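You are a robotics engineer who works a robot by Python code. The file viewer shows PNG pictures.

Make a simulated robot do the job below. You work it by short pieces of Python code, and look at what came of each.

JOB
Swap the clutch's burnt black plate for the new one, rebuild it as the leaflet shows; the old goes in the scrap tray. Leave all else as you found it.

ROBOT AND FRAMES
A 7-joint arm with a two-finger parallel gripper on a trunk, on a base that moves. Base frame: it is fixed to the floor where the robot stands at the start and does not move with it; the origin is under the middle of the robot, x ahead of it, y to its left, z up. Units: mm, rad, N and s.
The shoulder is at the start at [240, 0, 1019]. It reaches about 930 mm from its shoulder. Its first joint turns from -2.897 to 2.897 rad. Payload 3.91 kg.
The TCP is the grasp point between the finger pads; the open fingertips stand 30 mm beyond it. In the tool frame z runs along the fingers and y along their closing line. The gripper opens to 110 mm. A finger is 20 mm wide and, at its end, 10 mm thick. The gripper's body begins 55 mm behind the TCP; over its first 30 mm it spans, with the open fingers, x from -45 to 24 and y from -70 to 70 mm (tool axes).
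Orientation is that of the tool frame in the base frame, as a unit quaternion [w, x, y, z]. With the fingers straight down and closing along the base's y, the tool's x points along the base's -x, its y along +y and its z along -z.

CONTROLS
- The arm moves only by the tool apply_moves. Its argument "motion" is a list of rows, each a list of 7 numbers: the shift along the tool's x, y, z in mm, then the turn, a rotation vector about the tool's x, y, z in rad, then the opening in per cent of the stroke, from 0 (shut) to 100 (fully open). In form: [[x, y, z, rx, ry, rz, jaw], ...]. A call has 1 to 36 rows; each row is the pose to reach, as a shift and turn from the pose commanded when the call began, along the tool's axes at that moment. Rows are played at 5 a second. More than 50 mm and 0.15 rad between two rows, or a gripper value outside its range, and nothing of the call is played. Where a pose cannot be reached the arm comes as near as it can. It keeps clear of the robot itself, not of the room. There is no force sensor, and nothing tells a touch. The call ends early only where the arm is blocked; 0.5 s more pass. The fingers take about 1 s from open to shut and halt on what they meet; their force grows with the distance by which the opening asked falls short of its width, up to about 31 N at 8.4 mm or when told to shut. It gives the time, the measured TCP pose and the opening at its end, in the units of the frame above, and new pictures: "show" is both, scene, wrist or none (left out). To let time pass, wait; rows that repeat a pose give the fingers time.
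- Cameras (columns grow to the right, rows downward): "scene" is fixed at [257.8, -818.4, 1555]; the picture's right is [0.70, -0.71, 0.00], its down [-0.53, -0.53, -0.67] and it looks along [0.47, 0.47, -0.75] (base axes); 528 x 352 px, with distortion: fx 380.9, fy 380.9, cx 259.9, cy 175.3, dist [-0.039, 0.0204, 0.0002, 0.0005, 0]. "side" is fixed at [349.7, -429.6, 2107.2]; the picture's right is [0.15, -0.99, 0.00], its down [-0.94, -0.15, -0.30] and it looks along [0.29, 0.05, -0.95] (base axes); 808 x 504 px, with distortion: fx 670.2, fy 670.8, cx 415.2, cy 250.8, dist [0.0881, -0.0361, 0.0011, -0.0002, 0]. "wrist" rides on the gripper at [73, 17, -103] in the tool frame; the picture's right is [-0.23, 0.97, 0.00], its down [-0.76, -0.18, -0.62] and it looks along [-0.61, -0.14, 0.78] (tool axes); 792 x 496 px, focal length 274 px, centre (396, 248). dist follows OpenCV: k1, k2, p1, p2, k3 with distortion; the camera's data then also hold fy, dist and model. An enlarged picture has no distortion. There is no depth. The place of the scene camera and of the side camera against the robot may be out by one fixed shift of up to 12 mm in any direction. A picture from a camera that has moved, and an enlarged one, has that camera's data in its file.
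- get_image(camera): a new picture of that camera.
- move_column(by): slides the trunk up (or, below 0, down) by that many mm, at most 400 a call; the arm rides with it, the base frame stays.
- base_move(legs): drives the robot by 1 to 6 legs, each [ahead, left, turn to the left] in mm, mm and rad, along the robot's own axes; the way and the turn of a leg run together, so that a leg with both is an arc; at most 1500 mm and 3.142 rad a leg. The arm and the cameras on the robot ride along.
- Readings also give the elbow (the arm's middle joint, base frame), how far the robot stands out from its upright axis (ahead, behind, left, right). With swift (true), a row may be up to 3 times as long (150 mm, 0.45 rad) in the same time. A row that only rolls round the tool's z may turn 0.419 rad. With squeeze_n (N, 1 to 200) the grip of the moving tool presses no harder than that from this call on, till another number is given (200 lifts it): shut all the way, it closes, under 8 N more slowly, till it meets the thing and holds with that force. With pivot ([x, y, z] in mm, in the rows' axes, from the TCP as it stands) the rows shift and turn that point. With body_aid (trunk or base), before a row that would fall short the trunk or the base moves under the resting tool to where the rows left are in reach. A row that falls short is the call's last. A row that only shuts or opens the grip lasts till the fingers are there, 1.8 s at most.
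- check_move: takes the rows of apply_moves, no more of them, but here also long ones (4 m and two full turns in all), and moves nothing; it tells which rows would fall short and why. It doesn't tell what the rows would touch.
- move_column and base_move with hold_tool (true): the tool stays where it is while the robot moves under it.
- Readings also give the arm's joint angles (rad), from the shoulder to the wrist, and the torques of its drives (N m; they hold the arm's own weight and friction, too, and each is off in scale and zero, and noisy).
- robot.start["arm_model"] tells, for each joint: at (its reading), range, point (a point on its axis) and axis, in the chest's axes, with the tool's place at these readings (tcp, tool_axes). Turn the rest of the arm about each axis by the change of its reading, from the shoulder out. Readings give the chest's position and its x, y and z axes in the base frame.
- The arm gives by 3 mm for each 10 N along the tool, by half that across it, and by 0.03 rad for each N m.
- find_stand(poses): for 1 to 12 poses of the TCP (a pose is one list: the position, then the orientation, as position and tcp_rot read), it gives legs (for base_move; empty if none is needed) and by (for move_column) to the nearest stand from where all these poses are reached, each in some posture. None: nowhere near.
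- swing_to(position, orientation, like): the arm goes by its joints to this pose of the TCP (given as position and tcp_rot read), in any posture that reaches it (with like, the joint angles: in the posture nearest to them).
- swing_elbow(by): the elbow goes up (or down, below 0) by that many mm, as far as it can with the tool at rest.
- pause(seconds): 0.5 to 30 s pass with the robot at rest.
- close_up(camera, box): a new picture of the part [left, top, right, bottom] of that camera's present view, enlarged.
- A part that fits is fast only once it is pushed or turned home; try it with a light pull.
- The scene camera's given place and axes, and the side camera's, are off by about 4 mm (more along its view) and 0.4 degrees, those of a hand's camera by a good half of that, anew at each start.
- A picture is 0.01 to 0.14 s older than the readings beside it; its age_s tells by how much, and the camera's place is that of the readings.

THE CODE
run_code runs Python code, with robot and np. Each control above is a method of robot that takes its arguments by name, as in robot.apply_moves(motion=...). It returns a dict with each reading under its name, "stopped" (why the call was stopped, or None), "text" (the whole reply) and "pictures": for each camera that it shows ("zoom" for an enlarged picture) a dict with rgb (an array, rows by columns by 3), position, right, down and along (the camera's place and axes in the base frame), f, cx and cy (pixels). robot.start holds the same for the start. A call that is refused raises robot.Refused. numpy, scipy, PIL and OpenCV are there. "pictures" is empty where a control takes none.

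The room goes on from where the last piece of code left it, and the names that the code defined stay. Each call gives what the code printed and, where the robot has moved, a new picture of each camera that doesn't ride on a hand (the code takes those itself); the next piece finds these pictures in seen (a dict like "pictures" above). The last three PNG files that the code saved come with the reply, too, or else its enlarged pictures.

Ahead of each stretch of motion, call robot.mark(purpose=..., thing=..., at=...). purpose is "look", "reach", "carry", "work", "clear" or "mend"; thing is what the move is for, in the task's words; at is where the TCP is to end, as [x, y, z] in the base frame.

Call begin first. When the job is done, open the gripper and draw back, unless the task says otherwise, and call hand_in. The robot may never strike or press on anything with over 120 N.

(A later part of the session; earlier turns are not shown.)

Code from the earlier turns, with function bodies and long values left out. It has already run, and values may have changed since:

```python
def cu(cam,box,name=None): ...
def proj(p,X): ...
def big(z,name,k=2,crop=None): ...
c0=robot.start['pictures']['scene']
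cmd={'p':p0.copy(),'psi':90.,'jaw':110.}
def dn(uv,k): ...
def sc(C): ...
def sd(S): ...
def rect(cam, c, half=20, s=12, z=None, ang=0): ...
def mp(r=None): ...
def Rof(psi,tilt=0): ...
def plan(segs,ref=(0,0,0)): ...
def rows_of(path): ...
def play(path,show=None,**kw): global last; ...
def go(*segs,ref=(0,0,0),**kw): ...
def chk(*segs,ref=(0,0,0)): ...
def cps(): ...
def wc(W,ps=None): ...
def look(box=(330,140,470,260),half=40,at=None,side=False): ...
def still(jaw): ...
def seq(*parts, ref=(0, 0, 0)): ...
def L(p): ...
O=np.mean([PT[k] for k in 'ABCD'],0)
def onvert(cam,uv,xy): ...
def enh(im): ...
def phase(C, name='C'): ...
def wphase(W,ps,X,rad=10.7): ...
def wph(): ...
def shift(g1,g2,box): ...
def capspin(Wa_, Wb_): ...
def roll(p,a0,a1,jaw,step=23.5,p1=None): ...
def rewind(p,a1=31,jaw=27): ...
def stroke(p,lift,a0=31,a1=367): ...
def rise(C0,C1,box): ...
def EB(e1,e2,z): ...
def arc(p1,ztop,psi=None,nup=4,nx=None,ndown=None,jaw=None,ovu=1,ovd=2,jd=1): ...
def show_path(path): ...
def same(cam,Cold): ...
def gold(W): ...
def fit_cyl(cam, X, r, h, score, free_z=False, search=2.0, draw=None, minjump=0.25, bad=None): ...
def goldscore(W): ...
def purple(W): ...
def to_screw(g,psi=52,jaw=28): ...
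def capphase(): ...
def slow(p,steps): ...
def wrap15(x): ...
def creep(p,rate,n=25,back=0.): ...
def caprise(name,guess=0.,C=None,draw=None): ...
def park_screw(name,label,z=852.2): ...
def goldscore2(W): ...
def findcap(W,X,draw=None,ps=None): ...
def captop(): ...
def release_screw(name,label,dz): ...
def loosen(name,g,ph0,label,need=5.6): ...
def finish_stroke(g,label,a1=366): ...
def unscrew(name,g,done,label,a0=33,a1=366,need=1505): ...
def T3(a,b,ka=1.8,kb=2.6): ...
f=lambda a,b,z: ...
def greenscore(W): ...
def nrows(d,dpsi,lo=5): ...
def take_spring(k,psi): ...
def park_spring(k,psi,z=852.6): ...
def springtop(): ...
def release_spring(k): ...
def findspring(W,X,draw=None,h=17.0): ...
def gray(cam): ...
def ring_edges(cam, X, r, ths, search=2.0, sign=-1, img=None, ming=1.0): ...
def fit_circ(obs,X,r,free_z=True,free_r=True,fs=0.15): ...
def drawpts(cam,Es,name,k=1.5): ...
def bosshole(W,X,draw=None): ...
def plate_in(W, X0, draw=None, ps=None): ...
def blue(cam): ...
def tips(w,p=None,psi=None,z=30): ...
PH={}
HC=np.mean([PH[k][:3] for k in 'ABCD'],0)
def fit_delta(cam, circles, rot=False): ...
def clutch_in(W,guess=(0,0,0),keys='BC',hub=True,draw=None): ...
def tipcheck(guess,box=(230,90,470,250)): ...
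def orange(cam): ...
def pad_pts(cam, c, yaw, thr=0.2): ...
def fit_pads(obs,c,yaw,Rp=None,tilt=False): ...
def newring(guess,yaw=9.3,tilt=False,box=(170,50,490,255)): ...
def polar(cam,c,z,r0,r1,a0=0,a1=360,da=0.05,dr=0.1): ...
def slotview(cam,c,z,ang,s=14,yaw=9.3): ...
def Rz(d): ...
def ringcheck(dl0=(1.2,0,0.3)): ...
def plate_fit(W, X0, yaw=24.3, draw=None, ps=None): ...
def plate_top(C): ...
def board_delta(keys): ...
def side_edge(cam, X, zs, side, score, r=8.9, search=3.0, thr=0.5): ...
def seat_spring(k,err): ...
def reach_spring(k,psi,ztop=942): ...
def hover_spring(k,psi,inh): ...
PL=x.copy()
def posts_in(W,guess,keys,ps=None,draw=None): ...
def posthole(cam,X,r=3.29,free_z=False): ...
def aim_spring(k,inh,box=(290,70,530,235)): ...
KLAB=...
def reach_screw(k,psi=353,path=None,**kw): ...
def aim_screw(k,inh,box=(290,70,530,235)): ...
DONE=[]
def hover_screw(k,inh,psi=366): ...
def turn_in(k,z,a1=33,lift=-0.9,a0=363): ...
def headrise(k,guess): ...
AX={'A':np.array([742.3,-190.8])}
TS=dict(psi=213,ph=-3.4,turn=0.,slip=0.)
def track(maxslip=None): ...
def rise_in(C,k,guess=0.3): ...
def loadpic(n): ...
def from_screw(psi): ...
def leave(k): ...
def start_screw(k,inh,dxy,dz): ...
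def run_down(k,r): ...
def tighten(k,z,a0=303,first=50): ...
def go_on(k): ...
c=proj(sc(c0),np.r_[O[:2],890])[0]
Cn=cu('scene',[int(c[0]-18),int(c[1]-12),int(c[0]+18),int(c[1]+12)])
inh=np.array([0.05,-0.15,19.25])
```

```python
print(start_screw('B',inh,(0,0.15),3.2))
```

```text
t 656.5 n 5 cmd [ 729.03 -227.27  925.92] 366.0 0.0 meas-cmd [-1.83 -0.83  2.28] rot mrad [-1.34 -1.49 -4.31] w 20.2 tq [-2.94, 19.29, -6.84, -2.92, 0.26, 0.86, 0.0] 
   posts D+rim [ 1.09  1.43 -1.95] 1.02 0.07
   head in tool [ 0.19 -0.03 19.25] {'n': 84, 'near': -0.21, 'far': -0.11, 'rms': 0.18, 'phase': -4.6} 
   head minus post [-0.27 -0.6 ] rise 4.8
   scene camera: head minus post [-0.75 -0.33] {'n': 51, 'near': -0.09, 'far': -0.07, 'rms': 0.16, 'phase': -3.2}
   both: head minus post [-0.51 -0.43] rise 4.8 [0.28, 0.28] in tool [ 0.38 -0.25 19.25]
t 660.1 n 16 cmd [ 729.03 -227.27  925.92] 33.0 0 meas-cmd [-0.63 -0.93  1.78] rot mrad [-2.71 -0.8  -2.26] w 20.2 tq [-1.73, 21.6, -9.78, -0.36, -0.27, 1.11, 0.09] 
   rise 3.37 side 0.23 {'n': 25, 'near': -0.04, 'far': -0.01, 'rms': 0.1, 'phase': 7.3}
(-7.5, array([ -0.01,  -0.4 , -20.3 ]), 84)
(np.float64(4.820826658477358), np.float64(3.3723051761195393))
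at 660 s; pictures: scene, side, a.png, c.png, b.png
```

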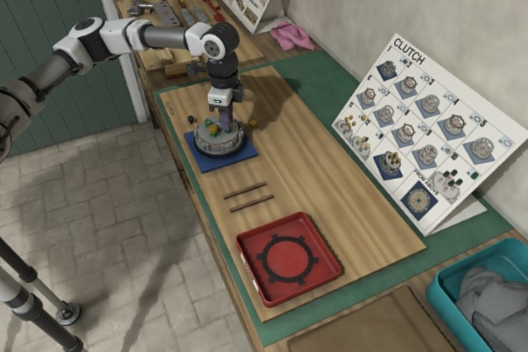

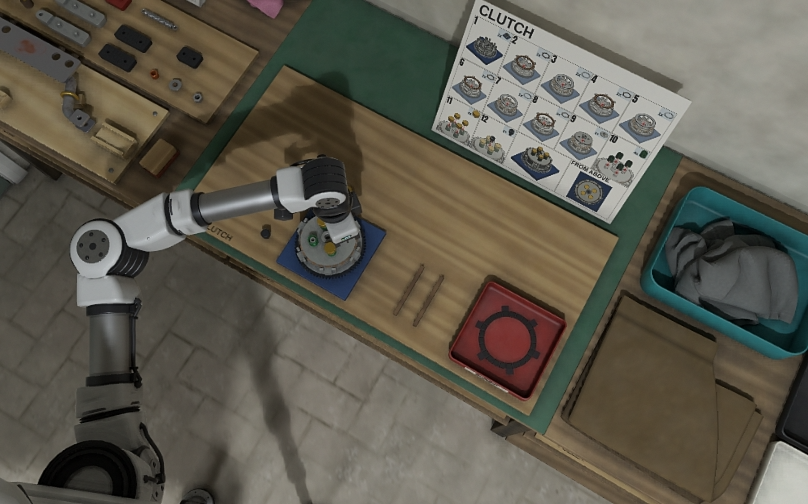

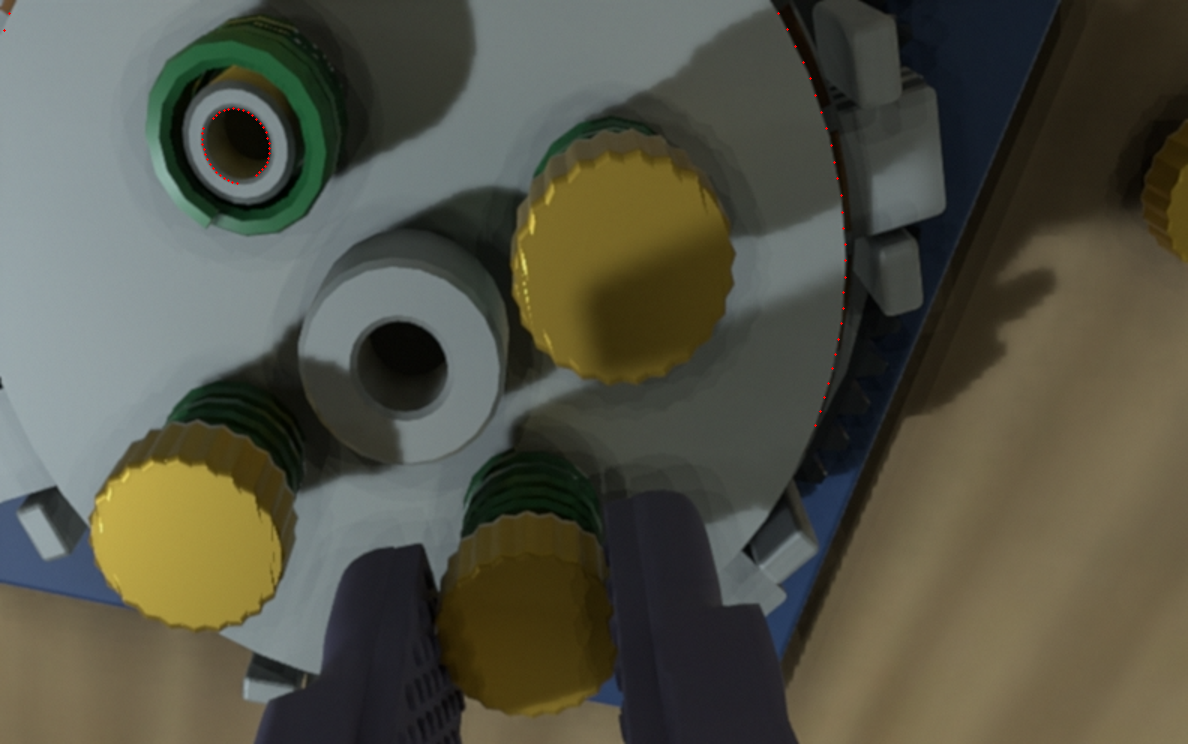

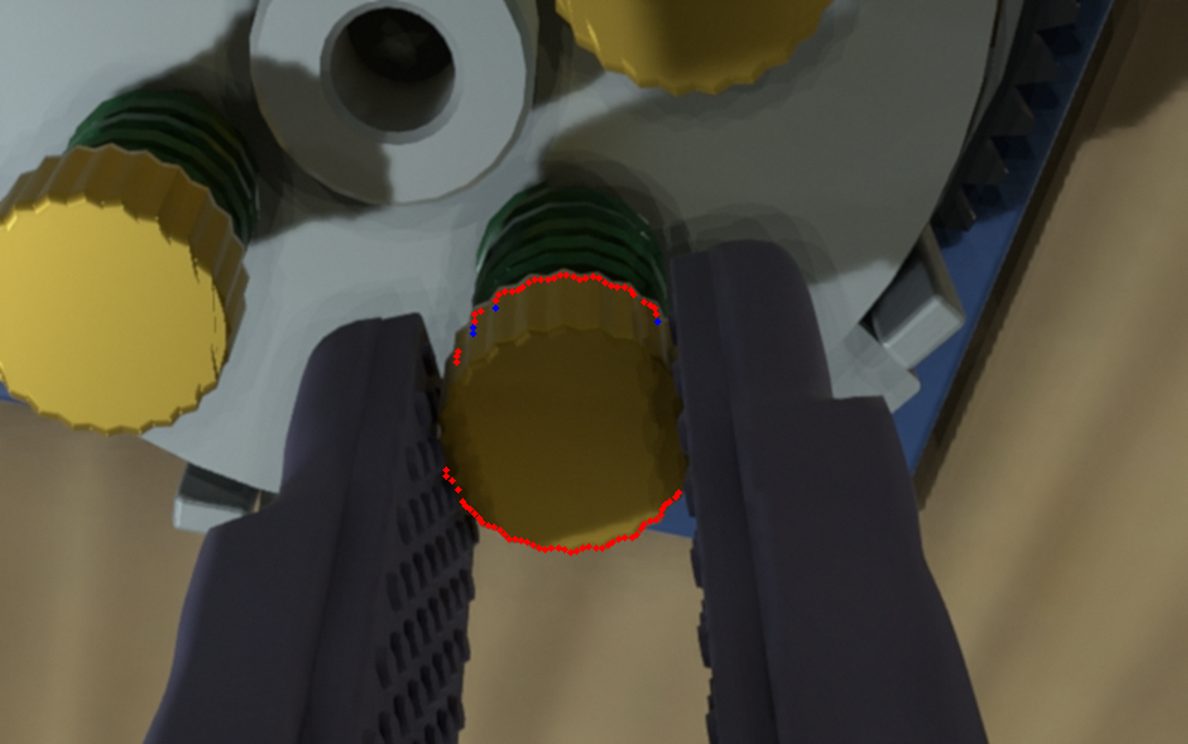

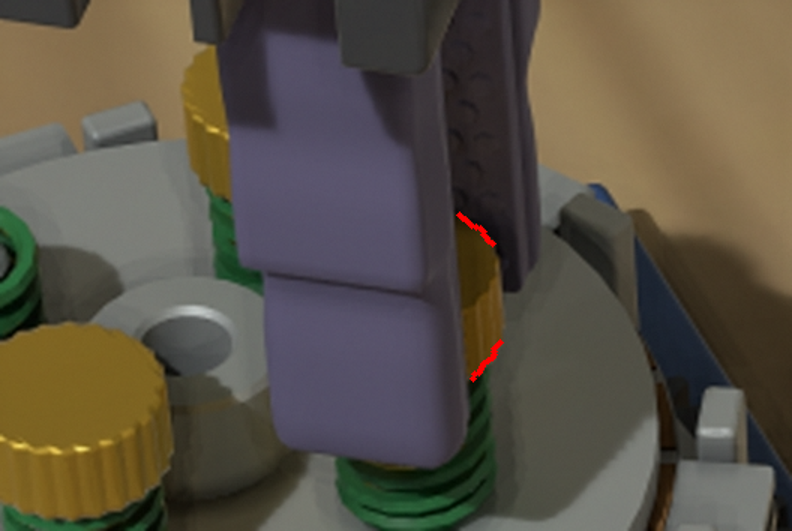

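```python
AX['B']=np.array([728.5,-227.8])
robot.mark(purpose='work',thing=KLAB['B'],at=[728.5,-227.8,925.3])
r=run_down('B',3.35); print(r)
```

```text
t 668.6 n 34 cmd [ 728.5  -227.8   926.75] 33.0 0 meas-cmd [-0.9   0.1   0.85] rot mrad [ 1.91  3.52 -2.26] w 20.2 tq [0.59, 21.9, -9.62, -1.28, 0.07, -0.73, 0.05] 
   rise 2.51 side 0.26 {'n': 28, 'near': 0.01, 'far': -0.0, 'rms': 0.15, 'phase': 7.3}
(-7.0, array([  0.17,   0.11, -20.3 ]), 78)
t 676.9 n 34 cmd [ 728.5  -227.8   925.83] 33.0 0 meas-cmd [-1.   -0.1  -0.13] rot mrad [-3.36  6.38 -4.02] w 20.2 tq [-2.36, 22.45, -10.29, -2.09, 0.65, 0.56, 0.06] 
   rise 1.53 side 0.26 {'n': 24, 'near': 0.01, 'far': -0.02, 'rms': 0.08, 'phase': -7.2}
(-7.4, array([ -0.22,   0.25, -20.3 ]), 86)
t 685.3 n 34 cmd [ 728.5  -227.8   924.92] 33.0 0 meas-cmd [0.5  1.   0.38] rot mrad [ 3.51 -1.91 -1.3 ] w 20.2 tq [-0.81, 22.29, -10.35, -0.91, 0.01, 0.26, 0.0] 
   rise 0.64 side 0.25 {'n': 23, 'near': -0.01, 'far': 0.02, 'rms': 0.11, 'phase': -6.7}
(-7.0, array([ -0.37,   0.35, -20.3 ]), 85)
0.605
at 685 s; pictures: scene, side, b.png
```

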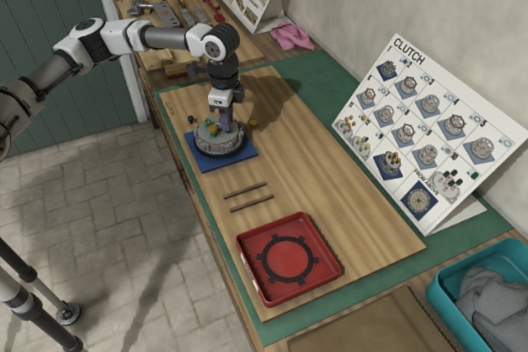

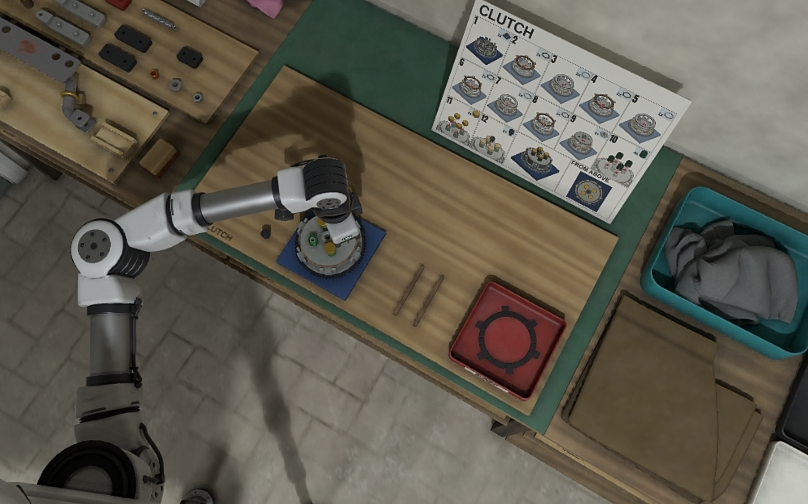

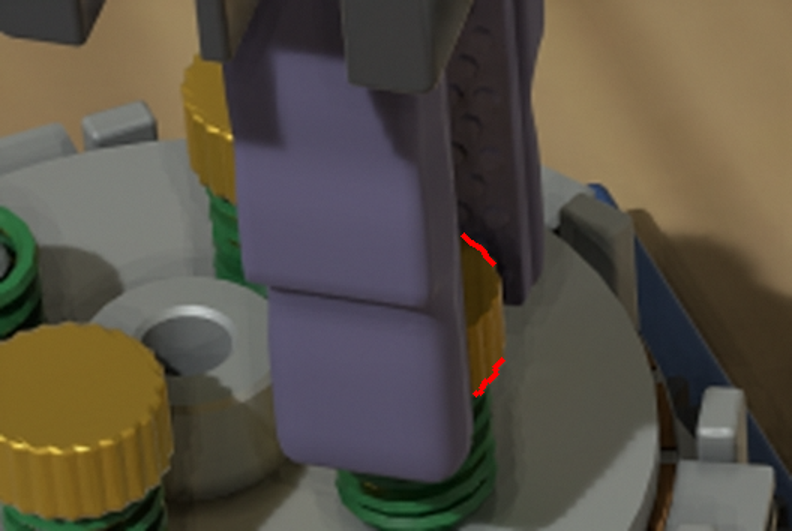

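```python
tighten('B',925.3); print(TS, cmd)
```

```text
t 691.4 n 20 cmd [ 728.5 -227.8  925. ] 253.0 0 meas-cmd [-1.3  0.5 -0.2] rot mrad [ 3.96 -0.59  1.6 ] w 20.2 tq [-0.24, 22.38, -9.85, -2.77, 0.02, 0.43, 0.0] 
   hand 253 screw turn 50.7 slip -0.7 (+-0.7) tq7 0.00 w 20.2
t 692.8 n 5 cmd [ 728.5 -227.8  925. ] 233.0 0 meas-cmd [-1.2  0.6 -0.2] rot mrad [2.53 1.26 0.37] w 20.2 tq [-0.6, 21.54, -10.71, -2.28, -0.03, 0.07, 0.08] 
   hand 233 screw turn 70.2 slip -0.2 (+0.5) tq7 0.08 w 20.2
t 694.1 n 5 cmd [ 728.5 -227.8  925. ] 213.0 0 meas-cmd [-1.2  0.6 -0.3] rot mrad [ 0.95  1.76 -2.26] w 20.2 tq [-0.62, 21.52, -10.84, -2.17, -0.27, -0.03, 0.06] 
   hand 213 screw turn 90.2 slip -0.2 (+0.0) tq7 0.06 w 20.2
t 695.5 n 5 cmd [ 728.5 -227.8  925. ] 193.0 0 meas-cmd [-1.2  0.7 -0.3] rot mrad [-4.38  0.93 -1.52] w 20.2 tq [0.2, 22.05, -10.71, -2.84, 0.32, -0.53, 0.08] 
   hand 193 screw turn 110.1 slip -0.1 (+0.1) tq7 0.08 w 20.2
t 696.7 n 5 cmd [ 728.5 -227.8  925. ] 173.0 0 meas-cmd [-1.1  0.7 -0.4] rot mrad [0.17 2.82 3.33] w 20.2 tq [-0.61, 21.64, -10.63, -1.61, 0.04, 0.07, 0.08] 
   hand 173 screw turn 129.7 slip 0.3 (+0.4) tq7 0.08 w 20.2
t 698.1 n 5 cmd [ 728.5 -227.8  925. ] 153.0 0 meas-cmd [-1.   0.7 -0.4] rot mrad [-3.8   2.37  1.52] w 20.2 tq [-0.17, 22.55, -10.24, -1.36, -0.03, 0.1, -0.02] 
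   hand 153 screw turn 149.9 slip 0.1 (+-0.2) tq7 -0.02 w 20.2
t 699.4 n 5 cmd [ 728.5 -227.8  925. ] 133.0 0 meas-cmd [-1.   0.6 -0.5] rot mrad [-1.47  3.72 -1.36] w 20.2 tq [-0.87, 22.21, -10.57, -0.99, 0.1, -0.15, 0.0] 
   hand 133 screw turn 169.9 slip 0.1 (+0.0) tq7 0.00 w 20.2
t 700.7 n 5 cmd [ 728.5 -227.8  925. ] 113.0 0 meas-cmd [-1.   0.6 -0.5] rot mrad [1.16 4.32 3.17] w 20.2 tq [-1.08, 21.44, -10.7, -0.68, -0.07, -0.15, 0.15] 
   hand 113 screw turn 190.0 slip -0.0 (+-0.1) tq7 0.15 w 20.2
t 702.0 n 5 cmd [ 728.5 -227.8  925. ] 93.0 0 meas-cmd [-1.   0.6 -0.6] rot mrad [0.   0.   7.62] w 20.1 tq [-0.91, 21.86, -10.67, -0.74, 0.07, 0.06, 0.23] 
   hand 93 screw turn 209.5 slip 0.5 (+0.5) tq7 0.23 w 20.1
t 703.9 n 5 cmd [ 728.5 -227.8  925. ] 73.0 0 meas-cmd [-0.8  0.4 -0.6] rot mrad [4.25 1.39 3.58] w 20.1 tq [0.56, 25.35, -13.0, -2.35, 0.31, -0.67, 0.19] 
   hand 73 screw turn 227.3 slip 2.7 (+2.2) tq7 0.19 w 20.1
t 705.9 n 5 cmd [ 728.5 -227.8  925. ] 53.0 0 meas-cmd [-0.9  0.3 -0.6] rot mrad [0.63 1.9  2.9 ] w 20.1 tq [-1.0, 26.33, -14.31, -1.77, -0.04, 0.07, 0.26] 
   hand 53 screw turn 245.6 slip 4.4 (+1.7) tq7 0.26 w 20.1
t 707.2 n 5 cmd [ 728.5 -227.8  925. ] 33.0 0 meas-cmd [-0.9  0.1 -0.5] rot mrad [ 0.   0.  12.1] w 20.2 tq [-0.91, 26.0, -14.19, -1.63, 0.34, 0.21, 0.48] 
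   hand 33 screw turn 263.4 slip 6.6 (+2.2) tq7 0.48 w 20.2
{'psi': 33.0, 'ph': -0.4, 'turn': np.float64(263.4), 'slip': np.float64(6.599999999999998)} {'p': array([ 728.5, -227.8,  925. ]), 'psi': 33.0, 'jaw': 0, 'tilt': 0}
at 707 s; pictures: scene, side, 832_zoom.png, 834_zoom.png, 836_zoom.png
```

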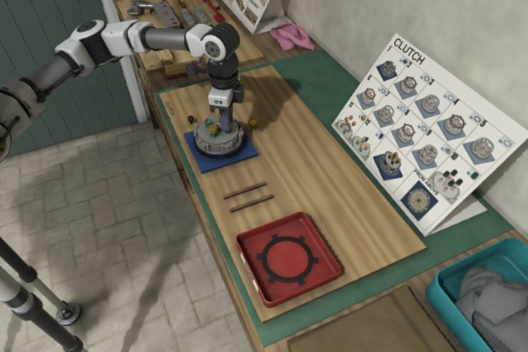

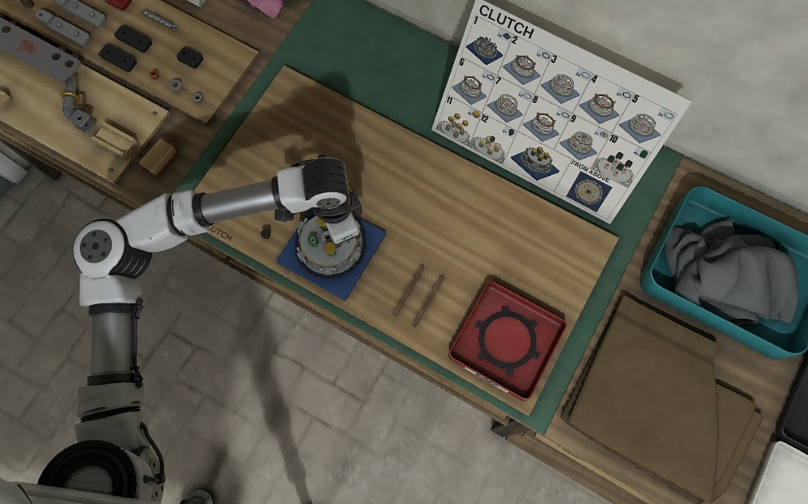

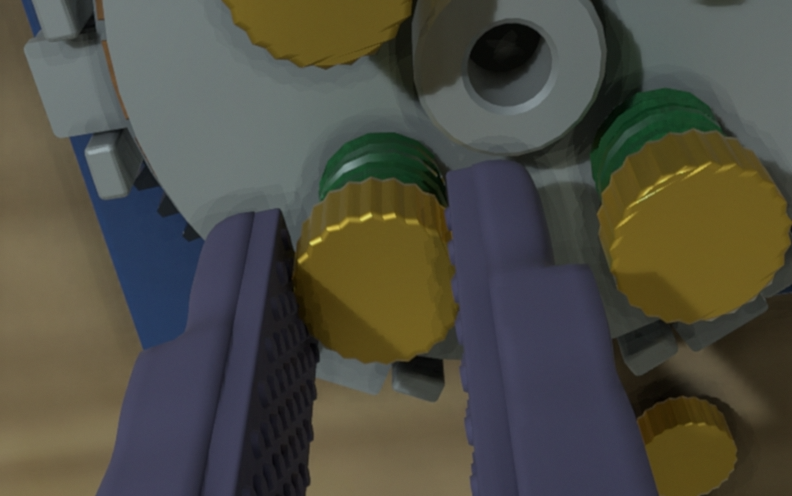

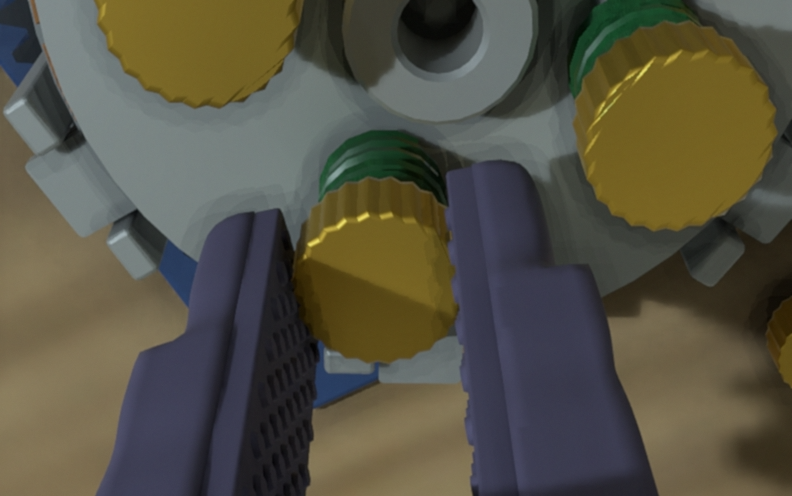

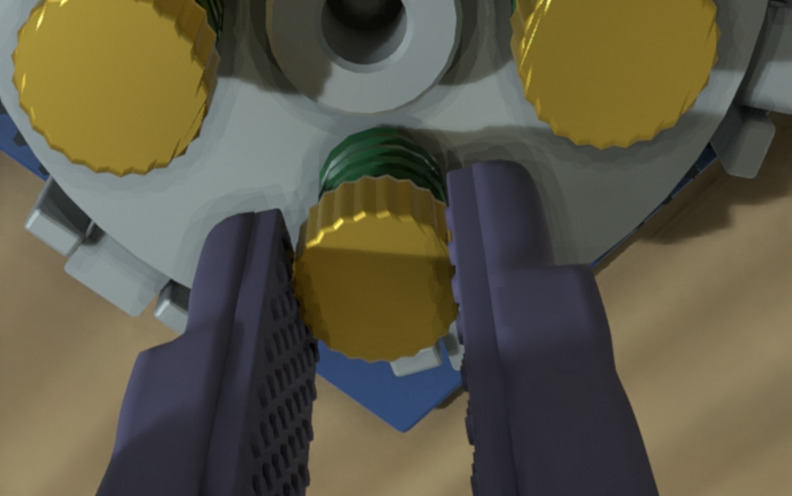

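```python
p=np.r_[AX['B'],925.0]
path=rewind(p,73)
path+=[(p,73.,0,0)]
play(path)
TS.update(psi=73.,ph=capphase()[0],turn=0.,slip=0.)
for i in range(4):
    slow(cmd['p'],[-1.25]*8); s=track()
    if s>5.5 and TS['slip']>9: break
print(TS)
```

```text
t 709.4 n 5 cmd [ 728.5 -227.8  925. ] 73.0 0 meas-cmd [ 0.3 -0.1  2.6] rot mrad [ 1.68 -2.27  1.6 ] w 20.1 tq [-2.09, 22.32, -9.99, -1.22, 0.15, 0.59, 0.02] 
t 712.0 n 8 cmd [ 728.5 -227.8  925. ] 63.0 0 meas-cmd [ 0.5 -0.1  2.5] rot mrad [-0.47 -1.94  5.05] w 20.2 tq [-1.61, 19.85, -7.85, 0.47, -0.52, 1.1, 0.34] 
   hand 63 screw turn 3.6 slip 6.4 (+6.4) tq7 0.34 w 20.2
t 713.8 n 8 cmd [ 728.5 -227.8  925. ] 53.0 0 meas-cmd [-0.4  0.4  2.7] rot mrad [ 0.63 -4.43  9.23] w 20.6 tq [-1.39, 19.73, -7.3, 0.37, -0.44, 0.91, 0.3] 
   hand 53 screw turn 8.1 slip 11.9 (+5.5) tq7 0.30 w 20.6
t 715.6 n 8 cmd [ 728.5 -227.8  925. ] 43.0 0 meas-cmd [0.1 0.3 2.3] rot mrad [-4.46 -0.24  3.96] w 20.2 tq [-2.31, 20.3, -8.52, -1.3, 0.33, 0.46, 0.18] 
   hand 43 screw turn 10.0 slip 20.0 (+8.1) tq7 0.18 w 20.2
{'psi': 43.0, 'ph': -6.1, 'turn': 10.0, 'slip': 20.0}
at 716 s; pictures: scene, side, 841_zoom.png, 843_zoom.png, 845_zoom.png
```

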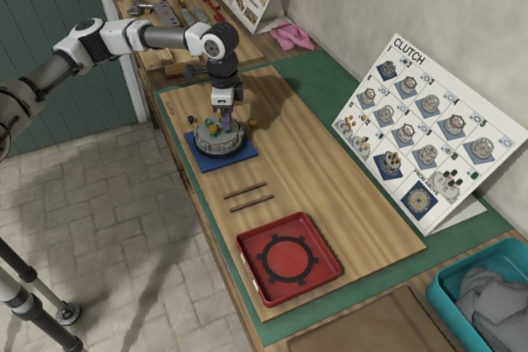

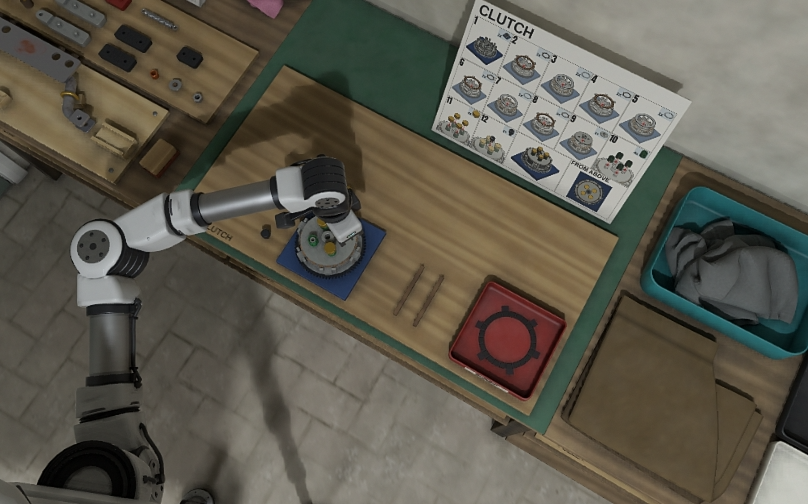

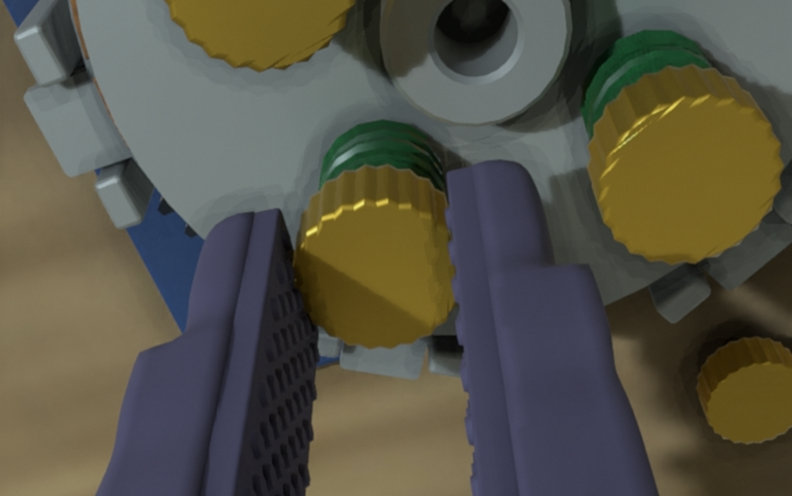

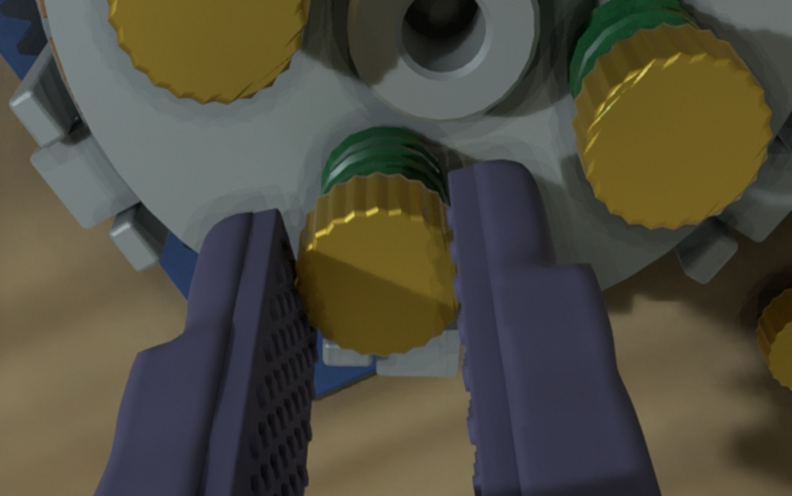

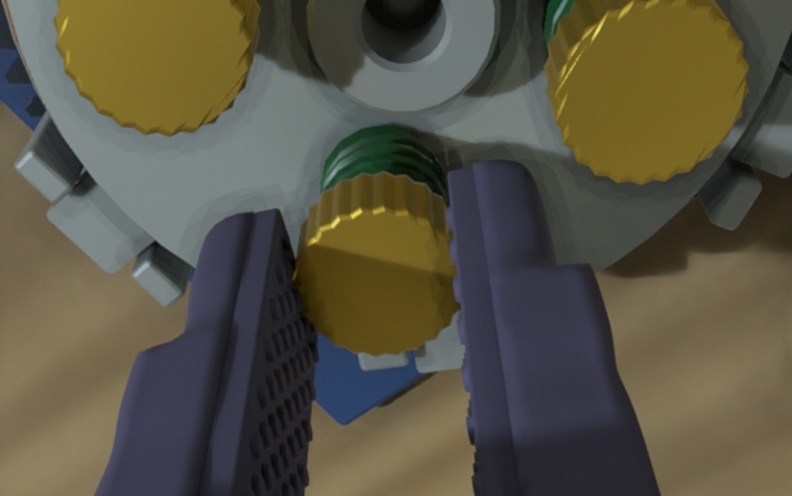

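```python
DONE.append('B')
leave('B')
inh=reach_screw('D',path=from_screw(353),swift=True); print(inh)
C=cu('scene',[195,112,240,142]); 
for k in 'ABC':
    try: print(k,rise_in(C,k))
    except Exception as e: print(k,e)
big(C,'b.png',1)
```

```text
t 716.5 n 1 cmd [ 728.5 -227.8  925. ] 43.0 0 meas-cmd [-0.8  0.4 -0.7] rot mrad [-3.67  1.6   1.33] w 28.1 tq [-0.99, 21.9, -10.34, -0.41, -0.1, 0.09, 0.05] 
t 720.9 n 20 cmd [ 836.63 -211.24  867.  ] 353.0 0.0 meas-cmd [ 0.17 -1.66 -0.4 ] rot mrad [-1.15  4.32 -2.31] w 28.1 tq [-1.03, 26.73, -8.75, -3.78, -0.03, 0.21, 0.08] 
   screw [ 835.48 -210.98  831.6 ] [-1.15  0.25] {'n': 106, 'near': 0.1, 'far': 0.05, 'rms': 0.1, 'phase': 4.3}
t 722.6 n 5 cmd [ 836.17 -211.13  852.  ] 353.0 0.0 meas-cmd [-0.57  0.03  0.1 ] rot mrad [ 0.17  2.82 -6.64] w 20.2 tq [-0.67, 26.21, -8.69, -3.61, -0.09, 0.2, 0.01] 
   top [ 835.79 -211.68  831.24] [0.05, 0.05] in hand [ -0.38  -0.54 -20.76] 98 58 0.17
[-0.59 -0.31 20.76]
A (np.float64(0.14), np.float64(0.3), 83, -0.19, -0.24)
B (np.float64(-0.11), np.float64(0.04), 104, -0.38, -0.23)
C (np.float64(0.24), np.float64(0.09), 104, -0.33, -0.36)
at 723 s; pictures: scene, side, c.png, a.png, b.png
```

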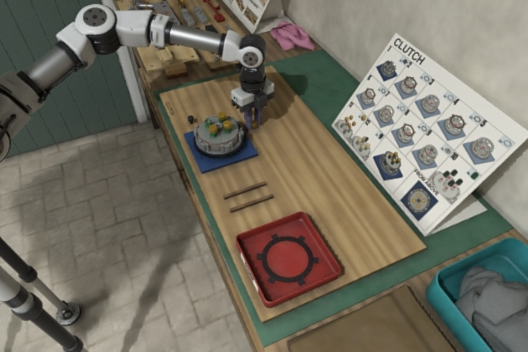

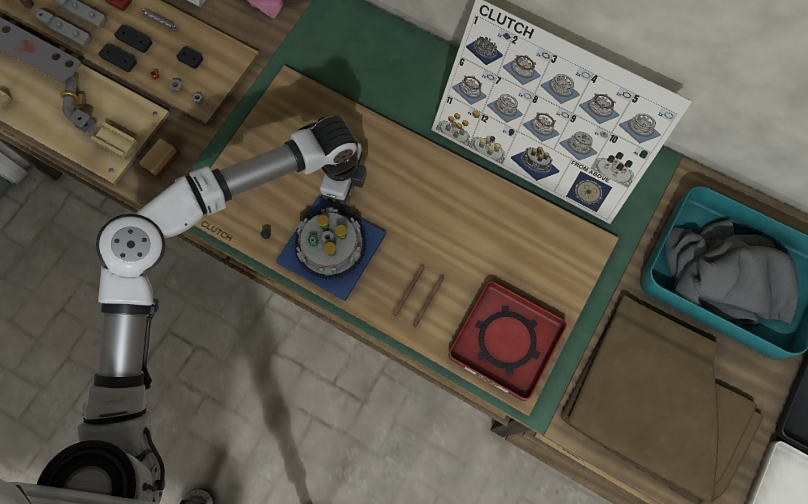

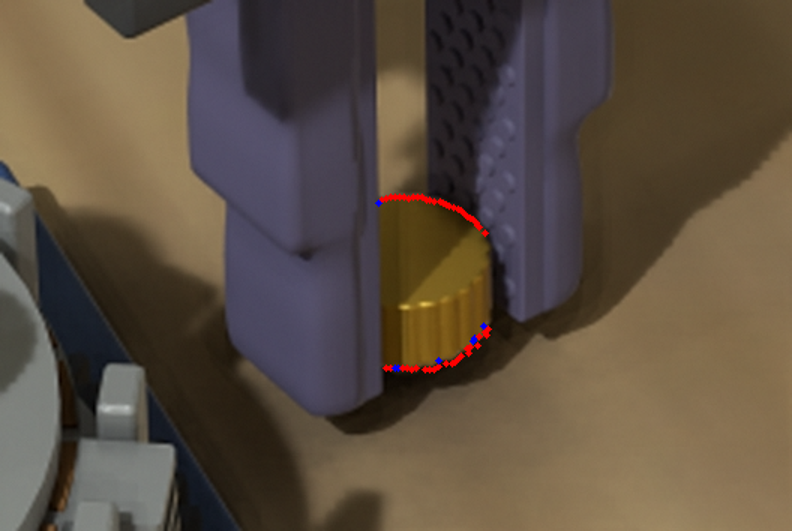

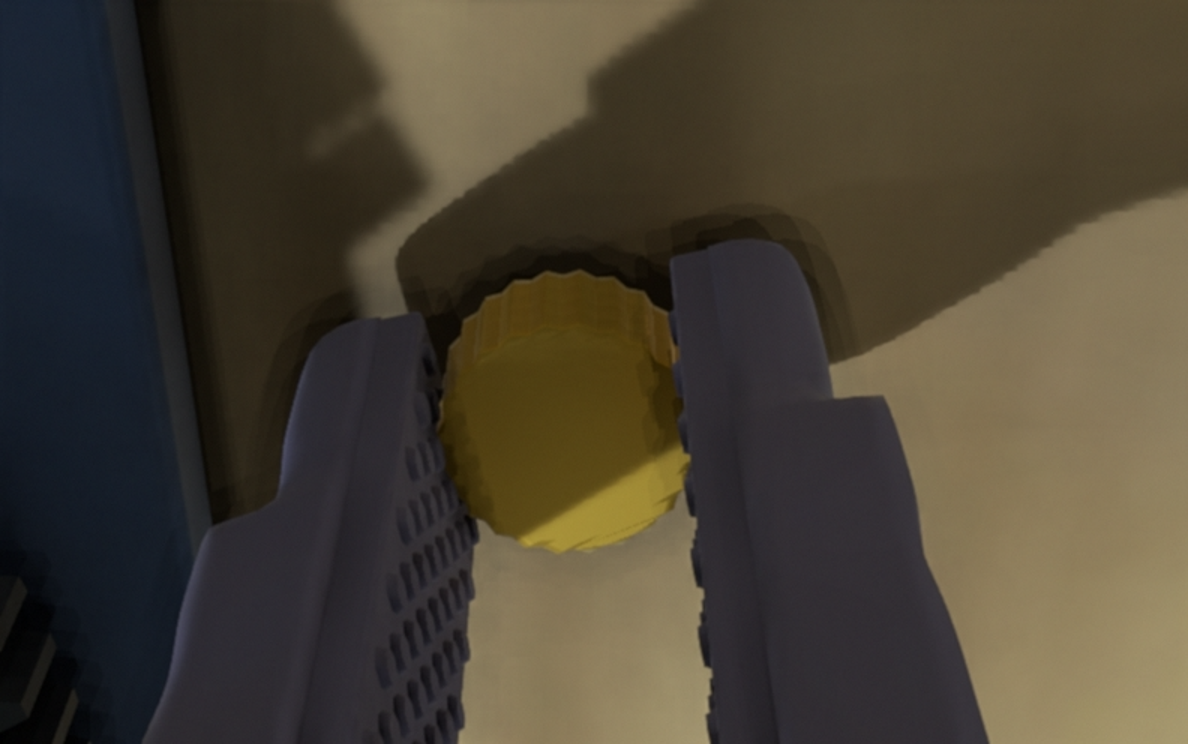

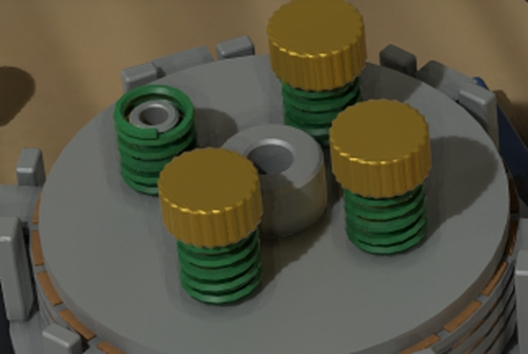

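```python
inh=np.array([0.3,-0.1,inh[2]-0.9])
k='D'; psi=366
R=Rof(psi); seat=np.r_[PH[k][:2],903.8]+np.array([1.2,0.1,0.4])-R@inh
robot.mark(purpose='carry',thing=KLAB[k],at=L(seat+[0,0,4]))
nx=nrows(np.linalg.norm((seat-cmd['p'])[:2]),psi-cmd['psi'],lo=6)
zt=953
play(plan([dict(p=np.r_[cmd['p'][:2],zt],n=5),dict(p=np.r_[seat[:2],zt],psi=psi,n=nx,ov=2),dict(p=seat+[0,0,10.5],n=3,ov=1),dict(p=seat+[0,0,7.5],n=3,ov=1)]))
Wf=robot.get_image(camera='wrist')['pictures']['wrist']
cam=wc(Wf); v=cam['position']-HC; az=np.arctan2(v[1],v[0]); th=az+np.radians(np.arange(-85,86,10))
uv=proj(cam,PL[:3]+[1.2,0,0.5]+PL[3]*np.stack([np.cos(th),np.sin(th),0*th],1)); print(uv.min(0),uv.max(0))
big(Wf,'c.png',1.5)
```

```text
t 725.5 n 13 cmd [ 705.66 -177.5   931.56] 366.0 0.0 meas-cmd [-0.76  1.3   0.24] rot mrad [-1.78  6.99  0.  ] w 20.2 tq [-0.58, 19.55, -9.68, -3.1, -0.03, 0.12, -0.01] 
[339.09 132.68] [498.28 217.21]
at 726 s; pictures: scene, side, c.png
```

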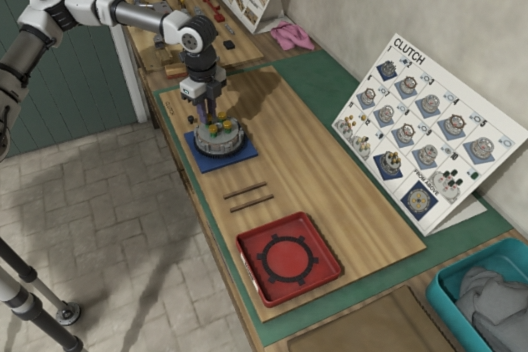

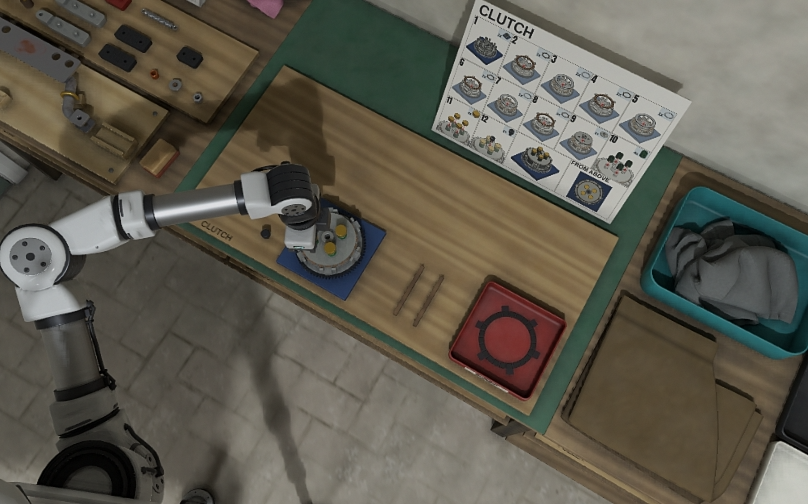

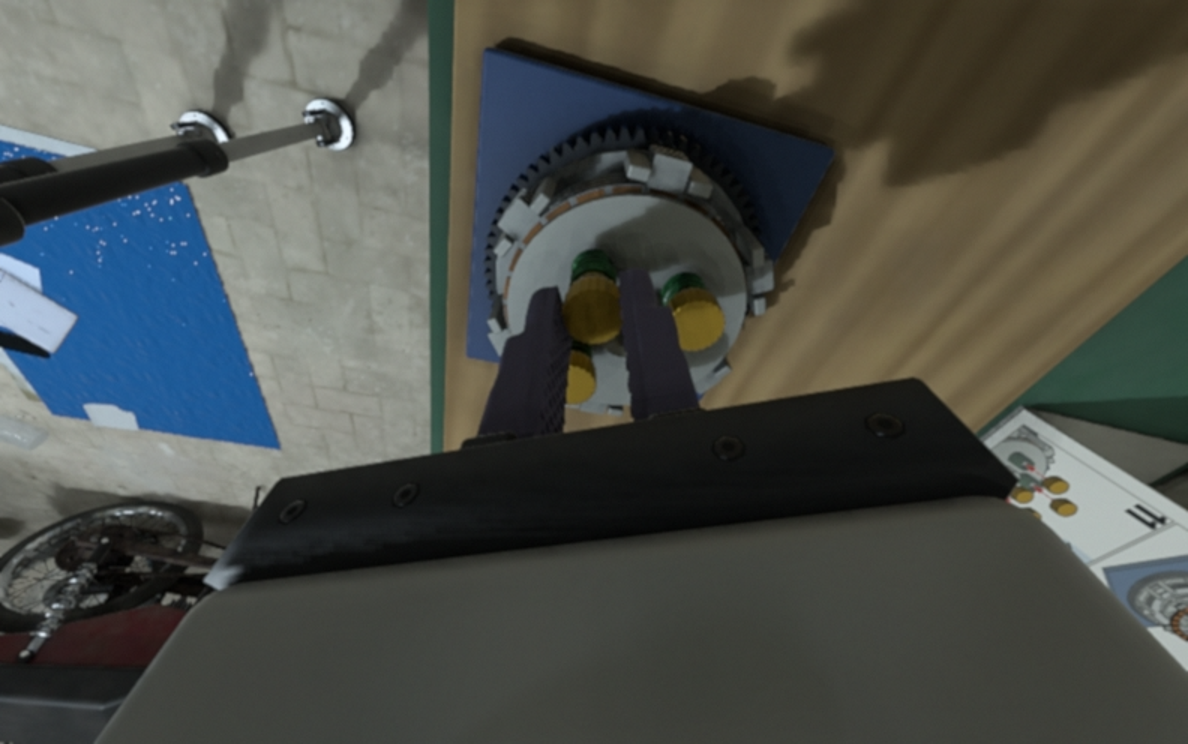

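```python
err,d,et=aim_screw('D',inh,box=(320,110,520,240))
```

```text
posts +rim [0.67 1.17 0.14] 0.0 0.023
   head in tool [-0.28 -0.06 19.86] {'n': 88, 'near': -0.04, 'far': -0.11, 'rms': 0.17, 'phase': 3.0} 
   head minus post [ 0.63 -1.64] rise 7.8
   scene camera: head minus post [ 0.49 -0.53] {'n': 56, 'near': -0.15, 'far': -0.08, 'rms': 0.21, 'phase': 4.8}
   both: head minus post [ 0.4  -1.17] rise 8.3 [0.31, 0.31] in tool [ 0.21 -0.24 19.34]
at 726 s; pictures: a.png, c.png, b.png
```

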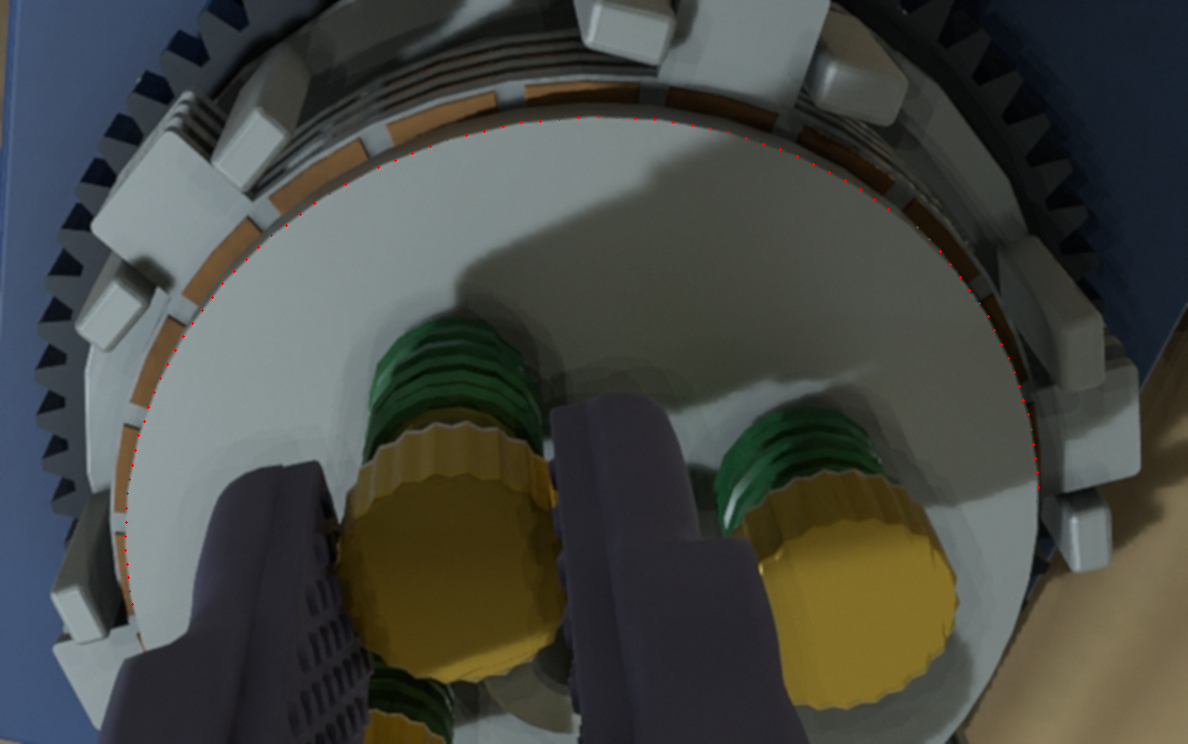

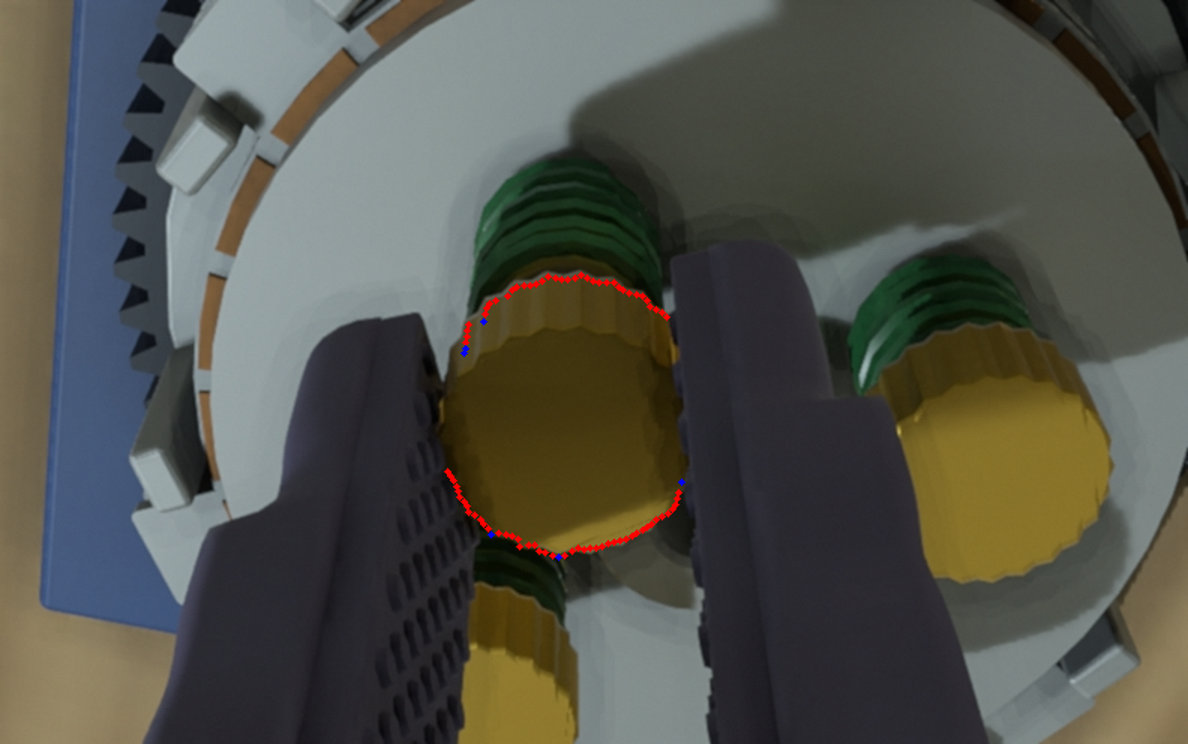

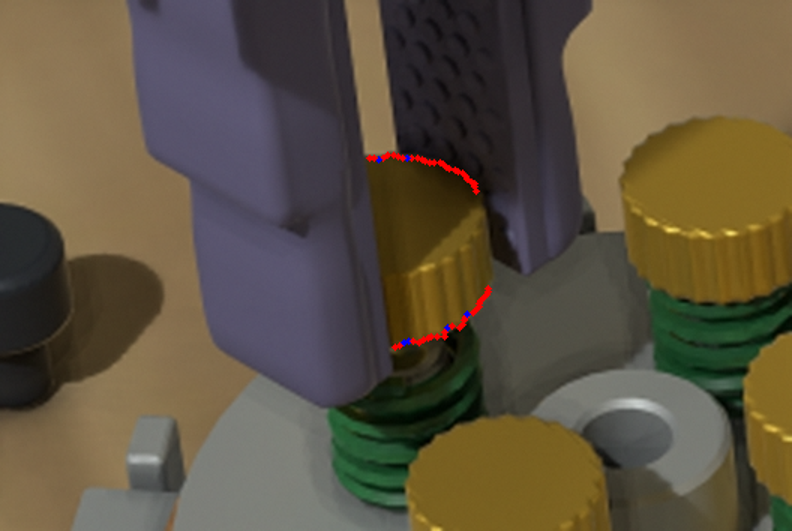

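```python
print(start_screw('D',inh,(-0.35,0.75),5.1))
```

```text
t 726.6 n 5 cmd [ 705.31 -176.75  926.46] 366.0 0.0 meas-cmd [-2.31  0.35  0.54] rot mrad [-3.12  5.5   0.  ] w 20.2 tq [-0.92, 18.53, -8.15, -3.2, -0.06, 0.48, 0.02] 
   posts +rim [ 0.85  1.11 -1.41] 0.0 0.025
   head in tool [-0.2  -0.17 19.86] {'n': 88, 'near': -0.12, 'far': -0.13, 'rms': 0.18, 'phase': 2.6} 
   head minus post [-0.01 -0.77] rise 4.2
   scene camera: head minus post [-0.15  0.2 ] {'n': 57, 'near': -0.08, 'far': -0.07, 'rms': 0.23, 'phase': 4.3}
   both: head minus post [-0.22 -0.36] rise 4.7 [0.28, 0.28] in tool [ 0.23 -0.33 19.41]
t 730.2 n 16 cmd [ 705.31 -176.75  926.46] 33.0 0 meas-cmd [-1.11 -0.25 -0.26] rot mrad [-4.47  0.15 -1.3 ] w 20.2 tq [-1.24, 20.33, -9.99, -0.74, -0.38, 1.11, 0.0] 
   rise 3.55 side 0.21 {'n': 29, 'near': -0.03, 'far': 0.01, 'rms': 0.12, 'phase': -0.6}
(0.0, array([  0.1 ,  -0.42, -20.3 ]), 87)
(np.float64(4.658010200489571), np.float64(3.553240109840999))
at 730 s; pictures: scene, side, a.png, c.png, b.png
```

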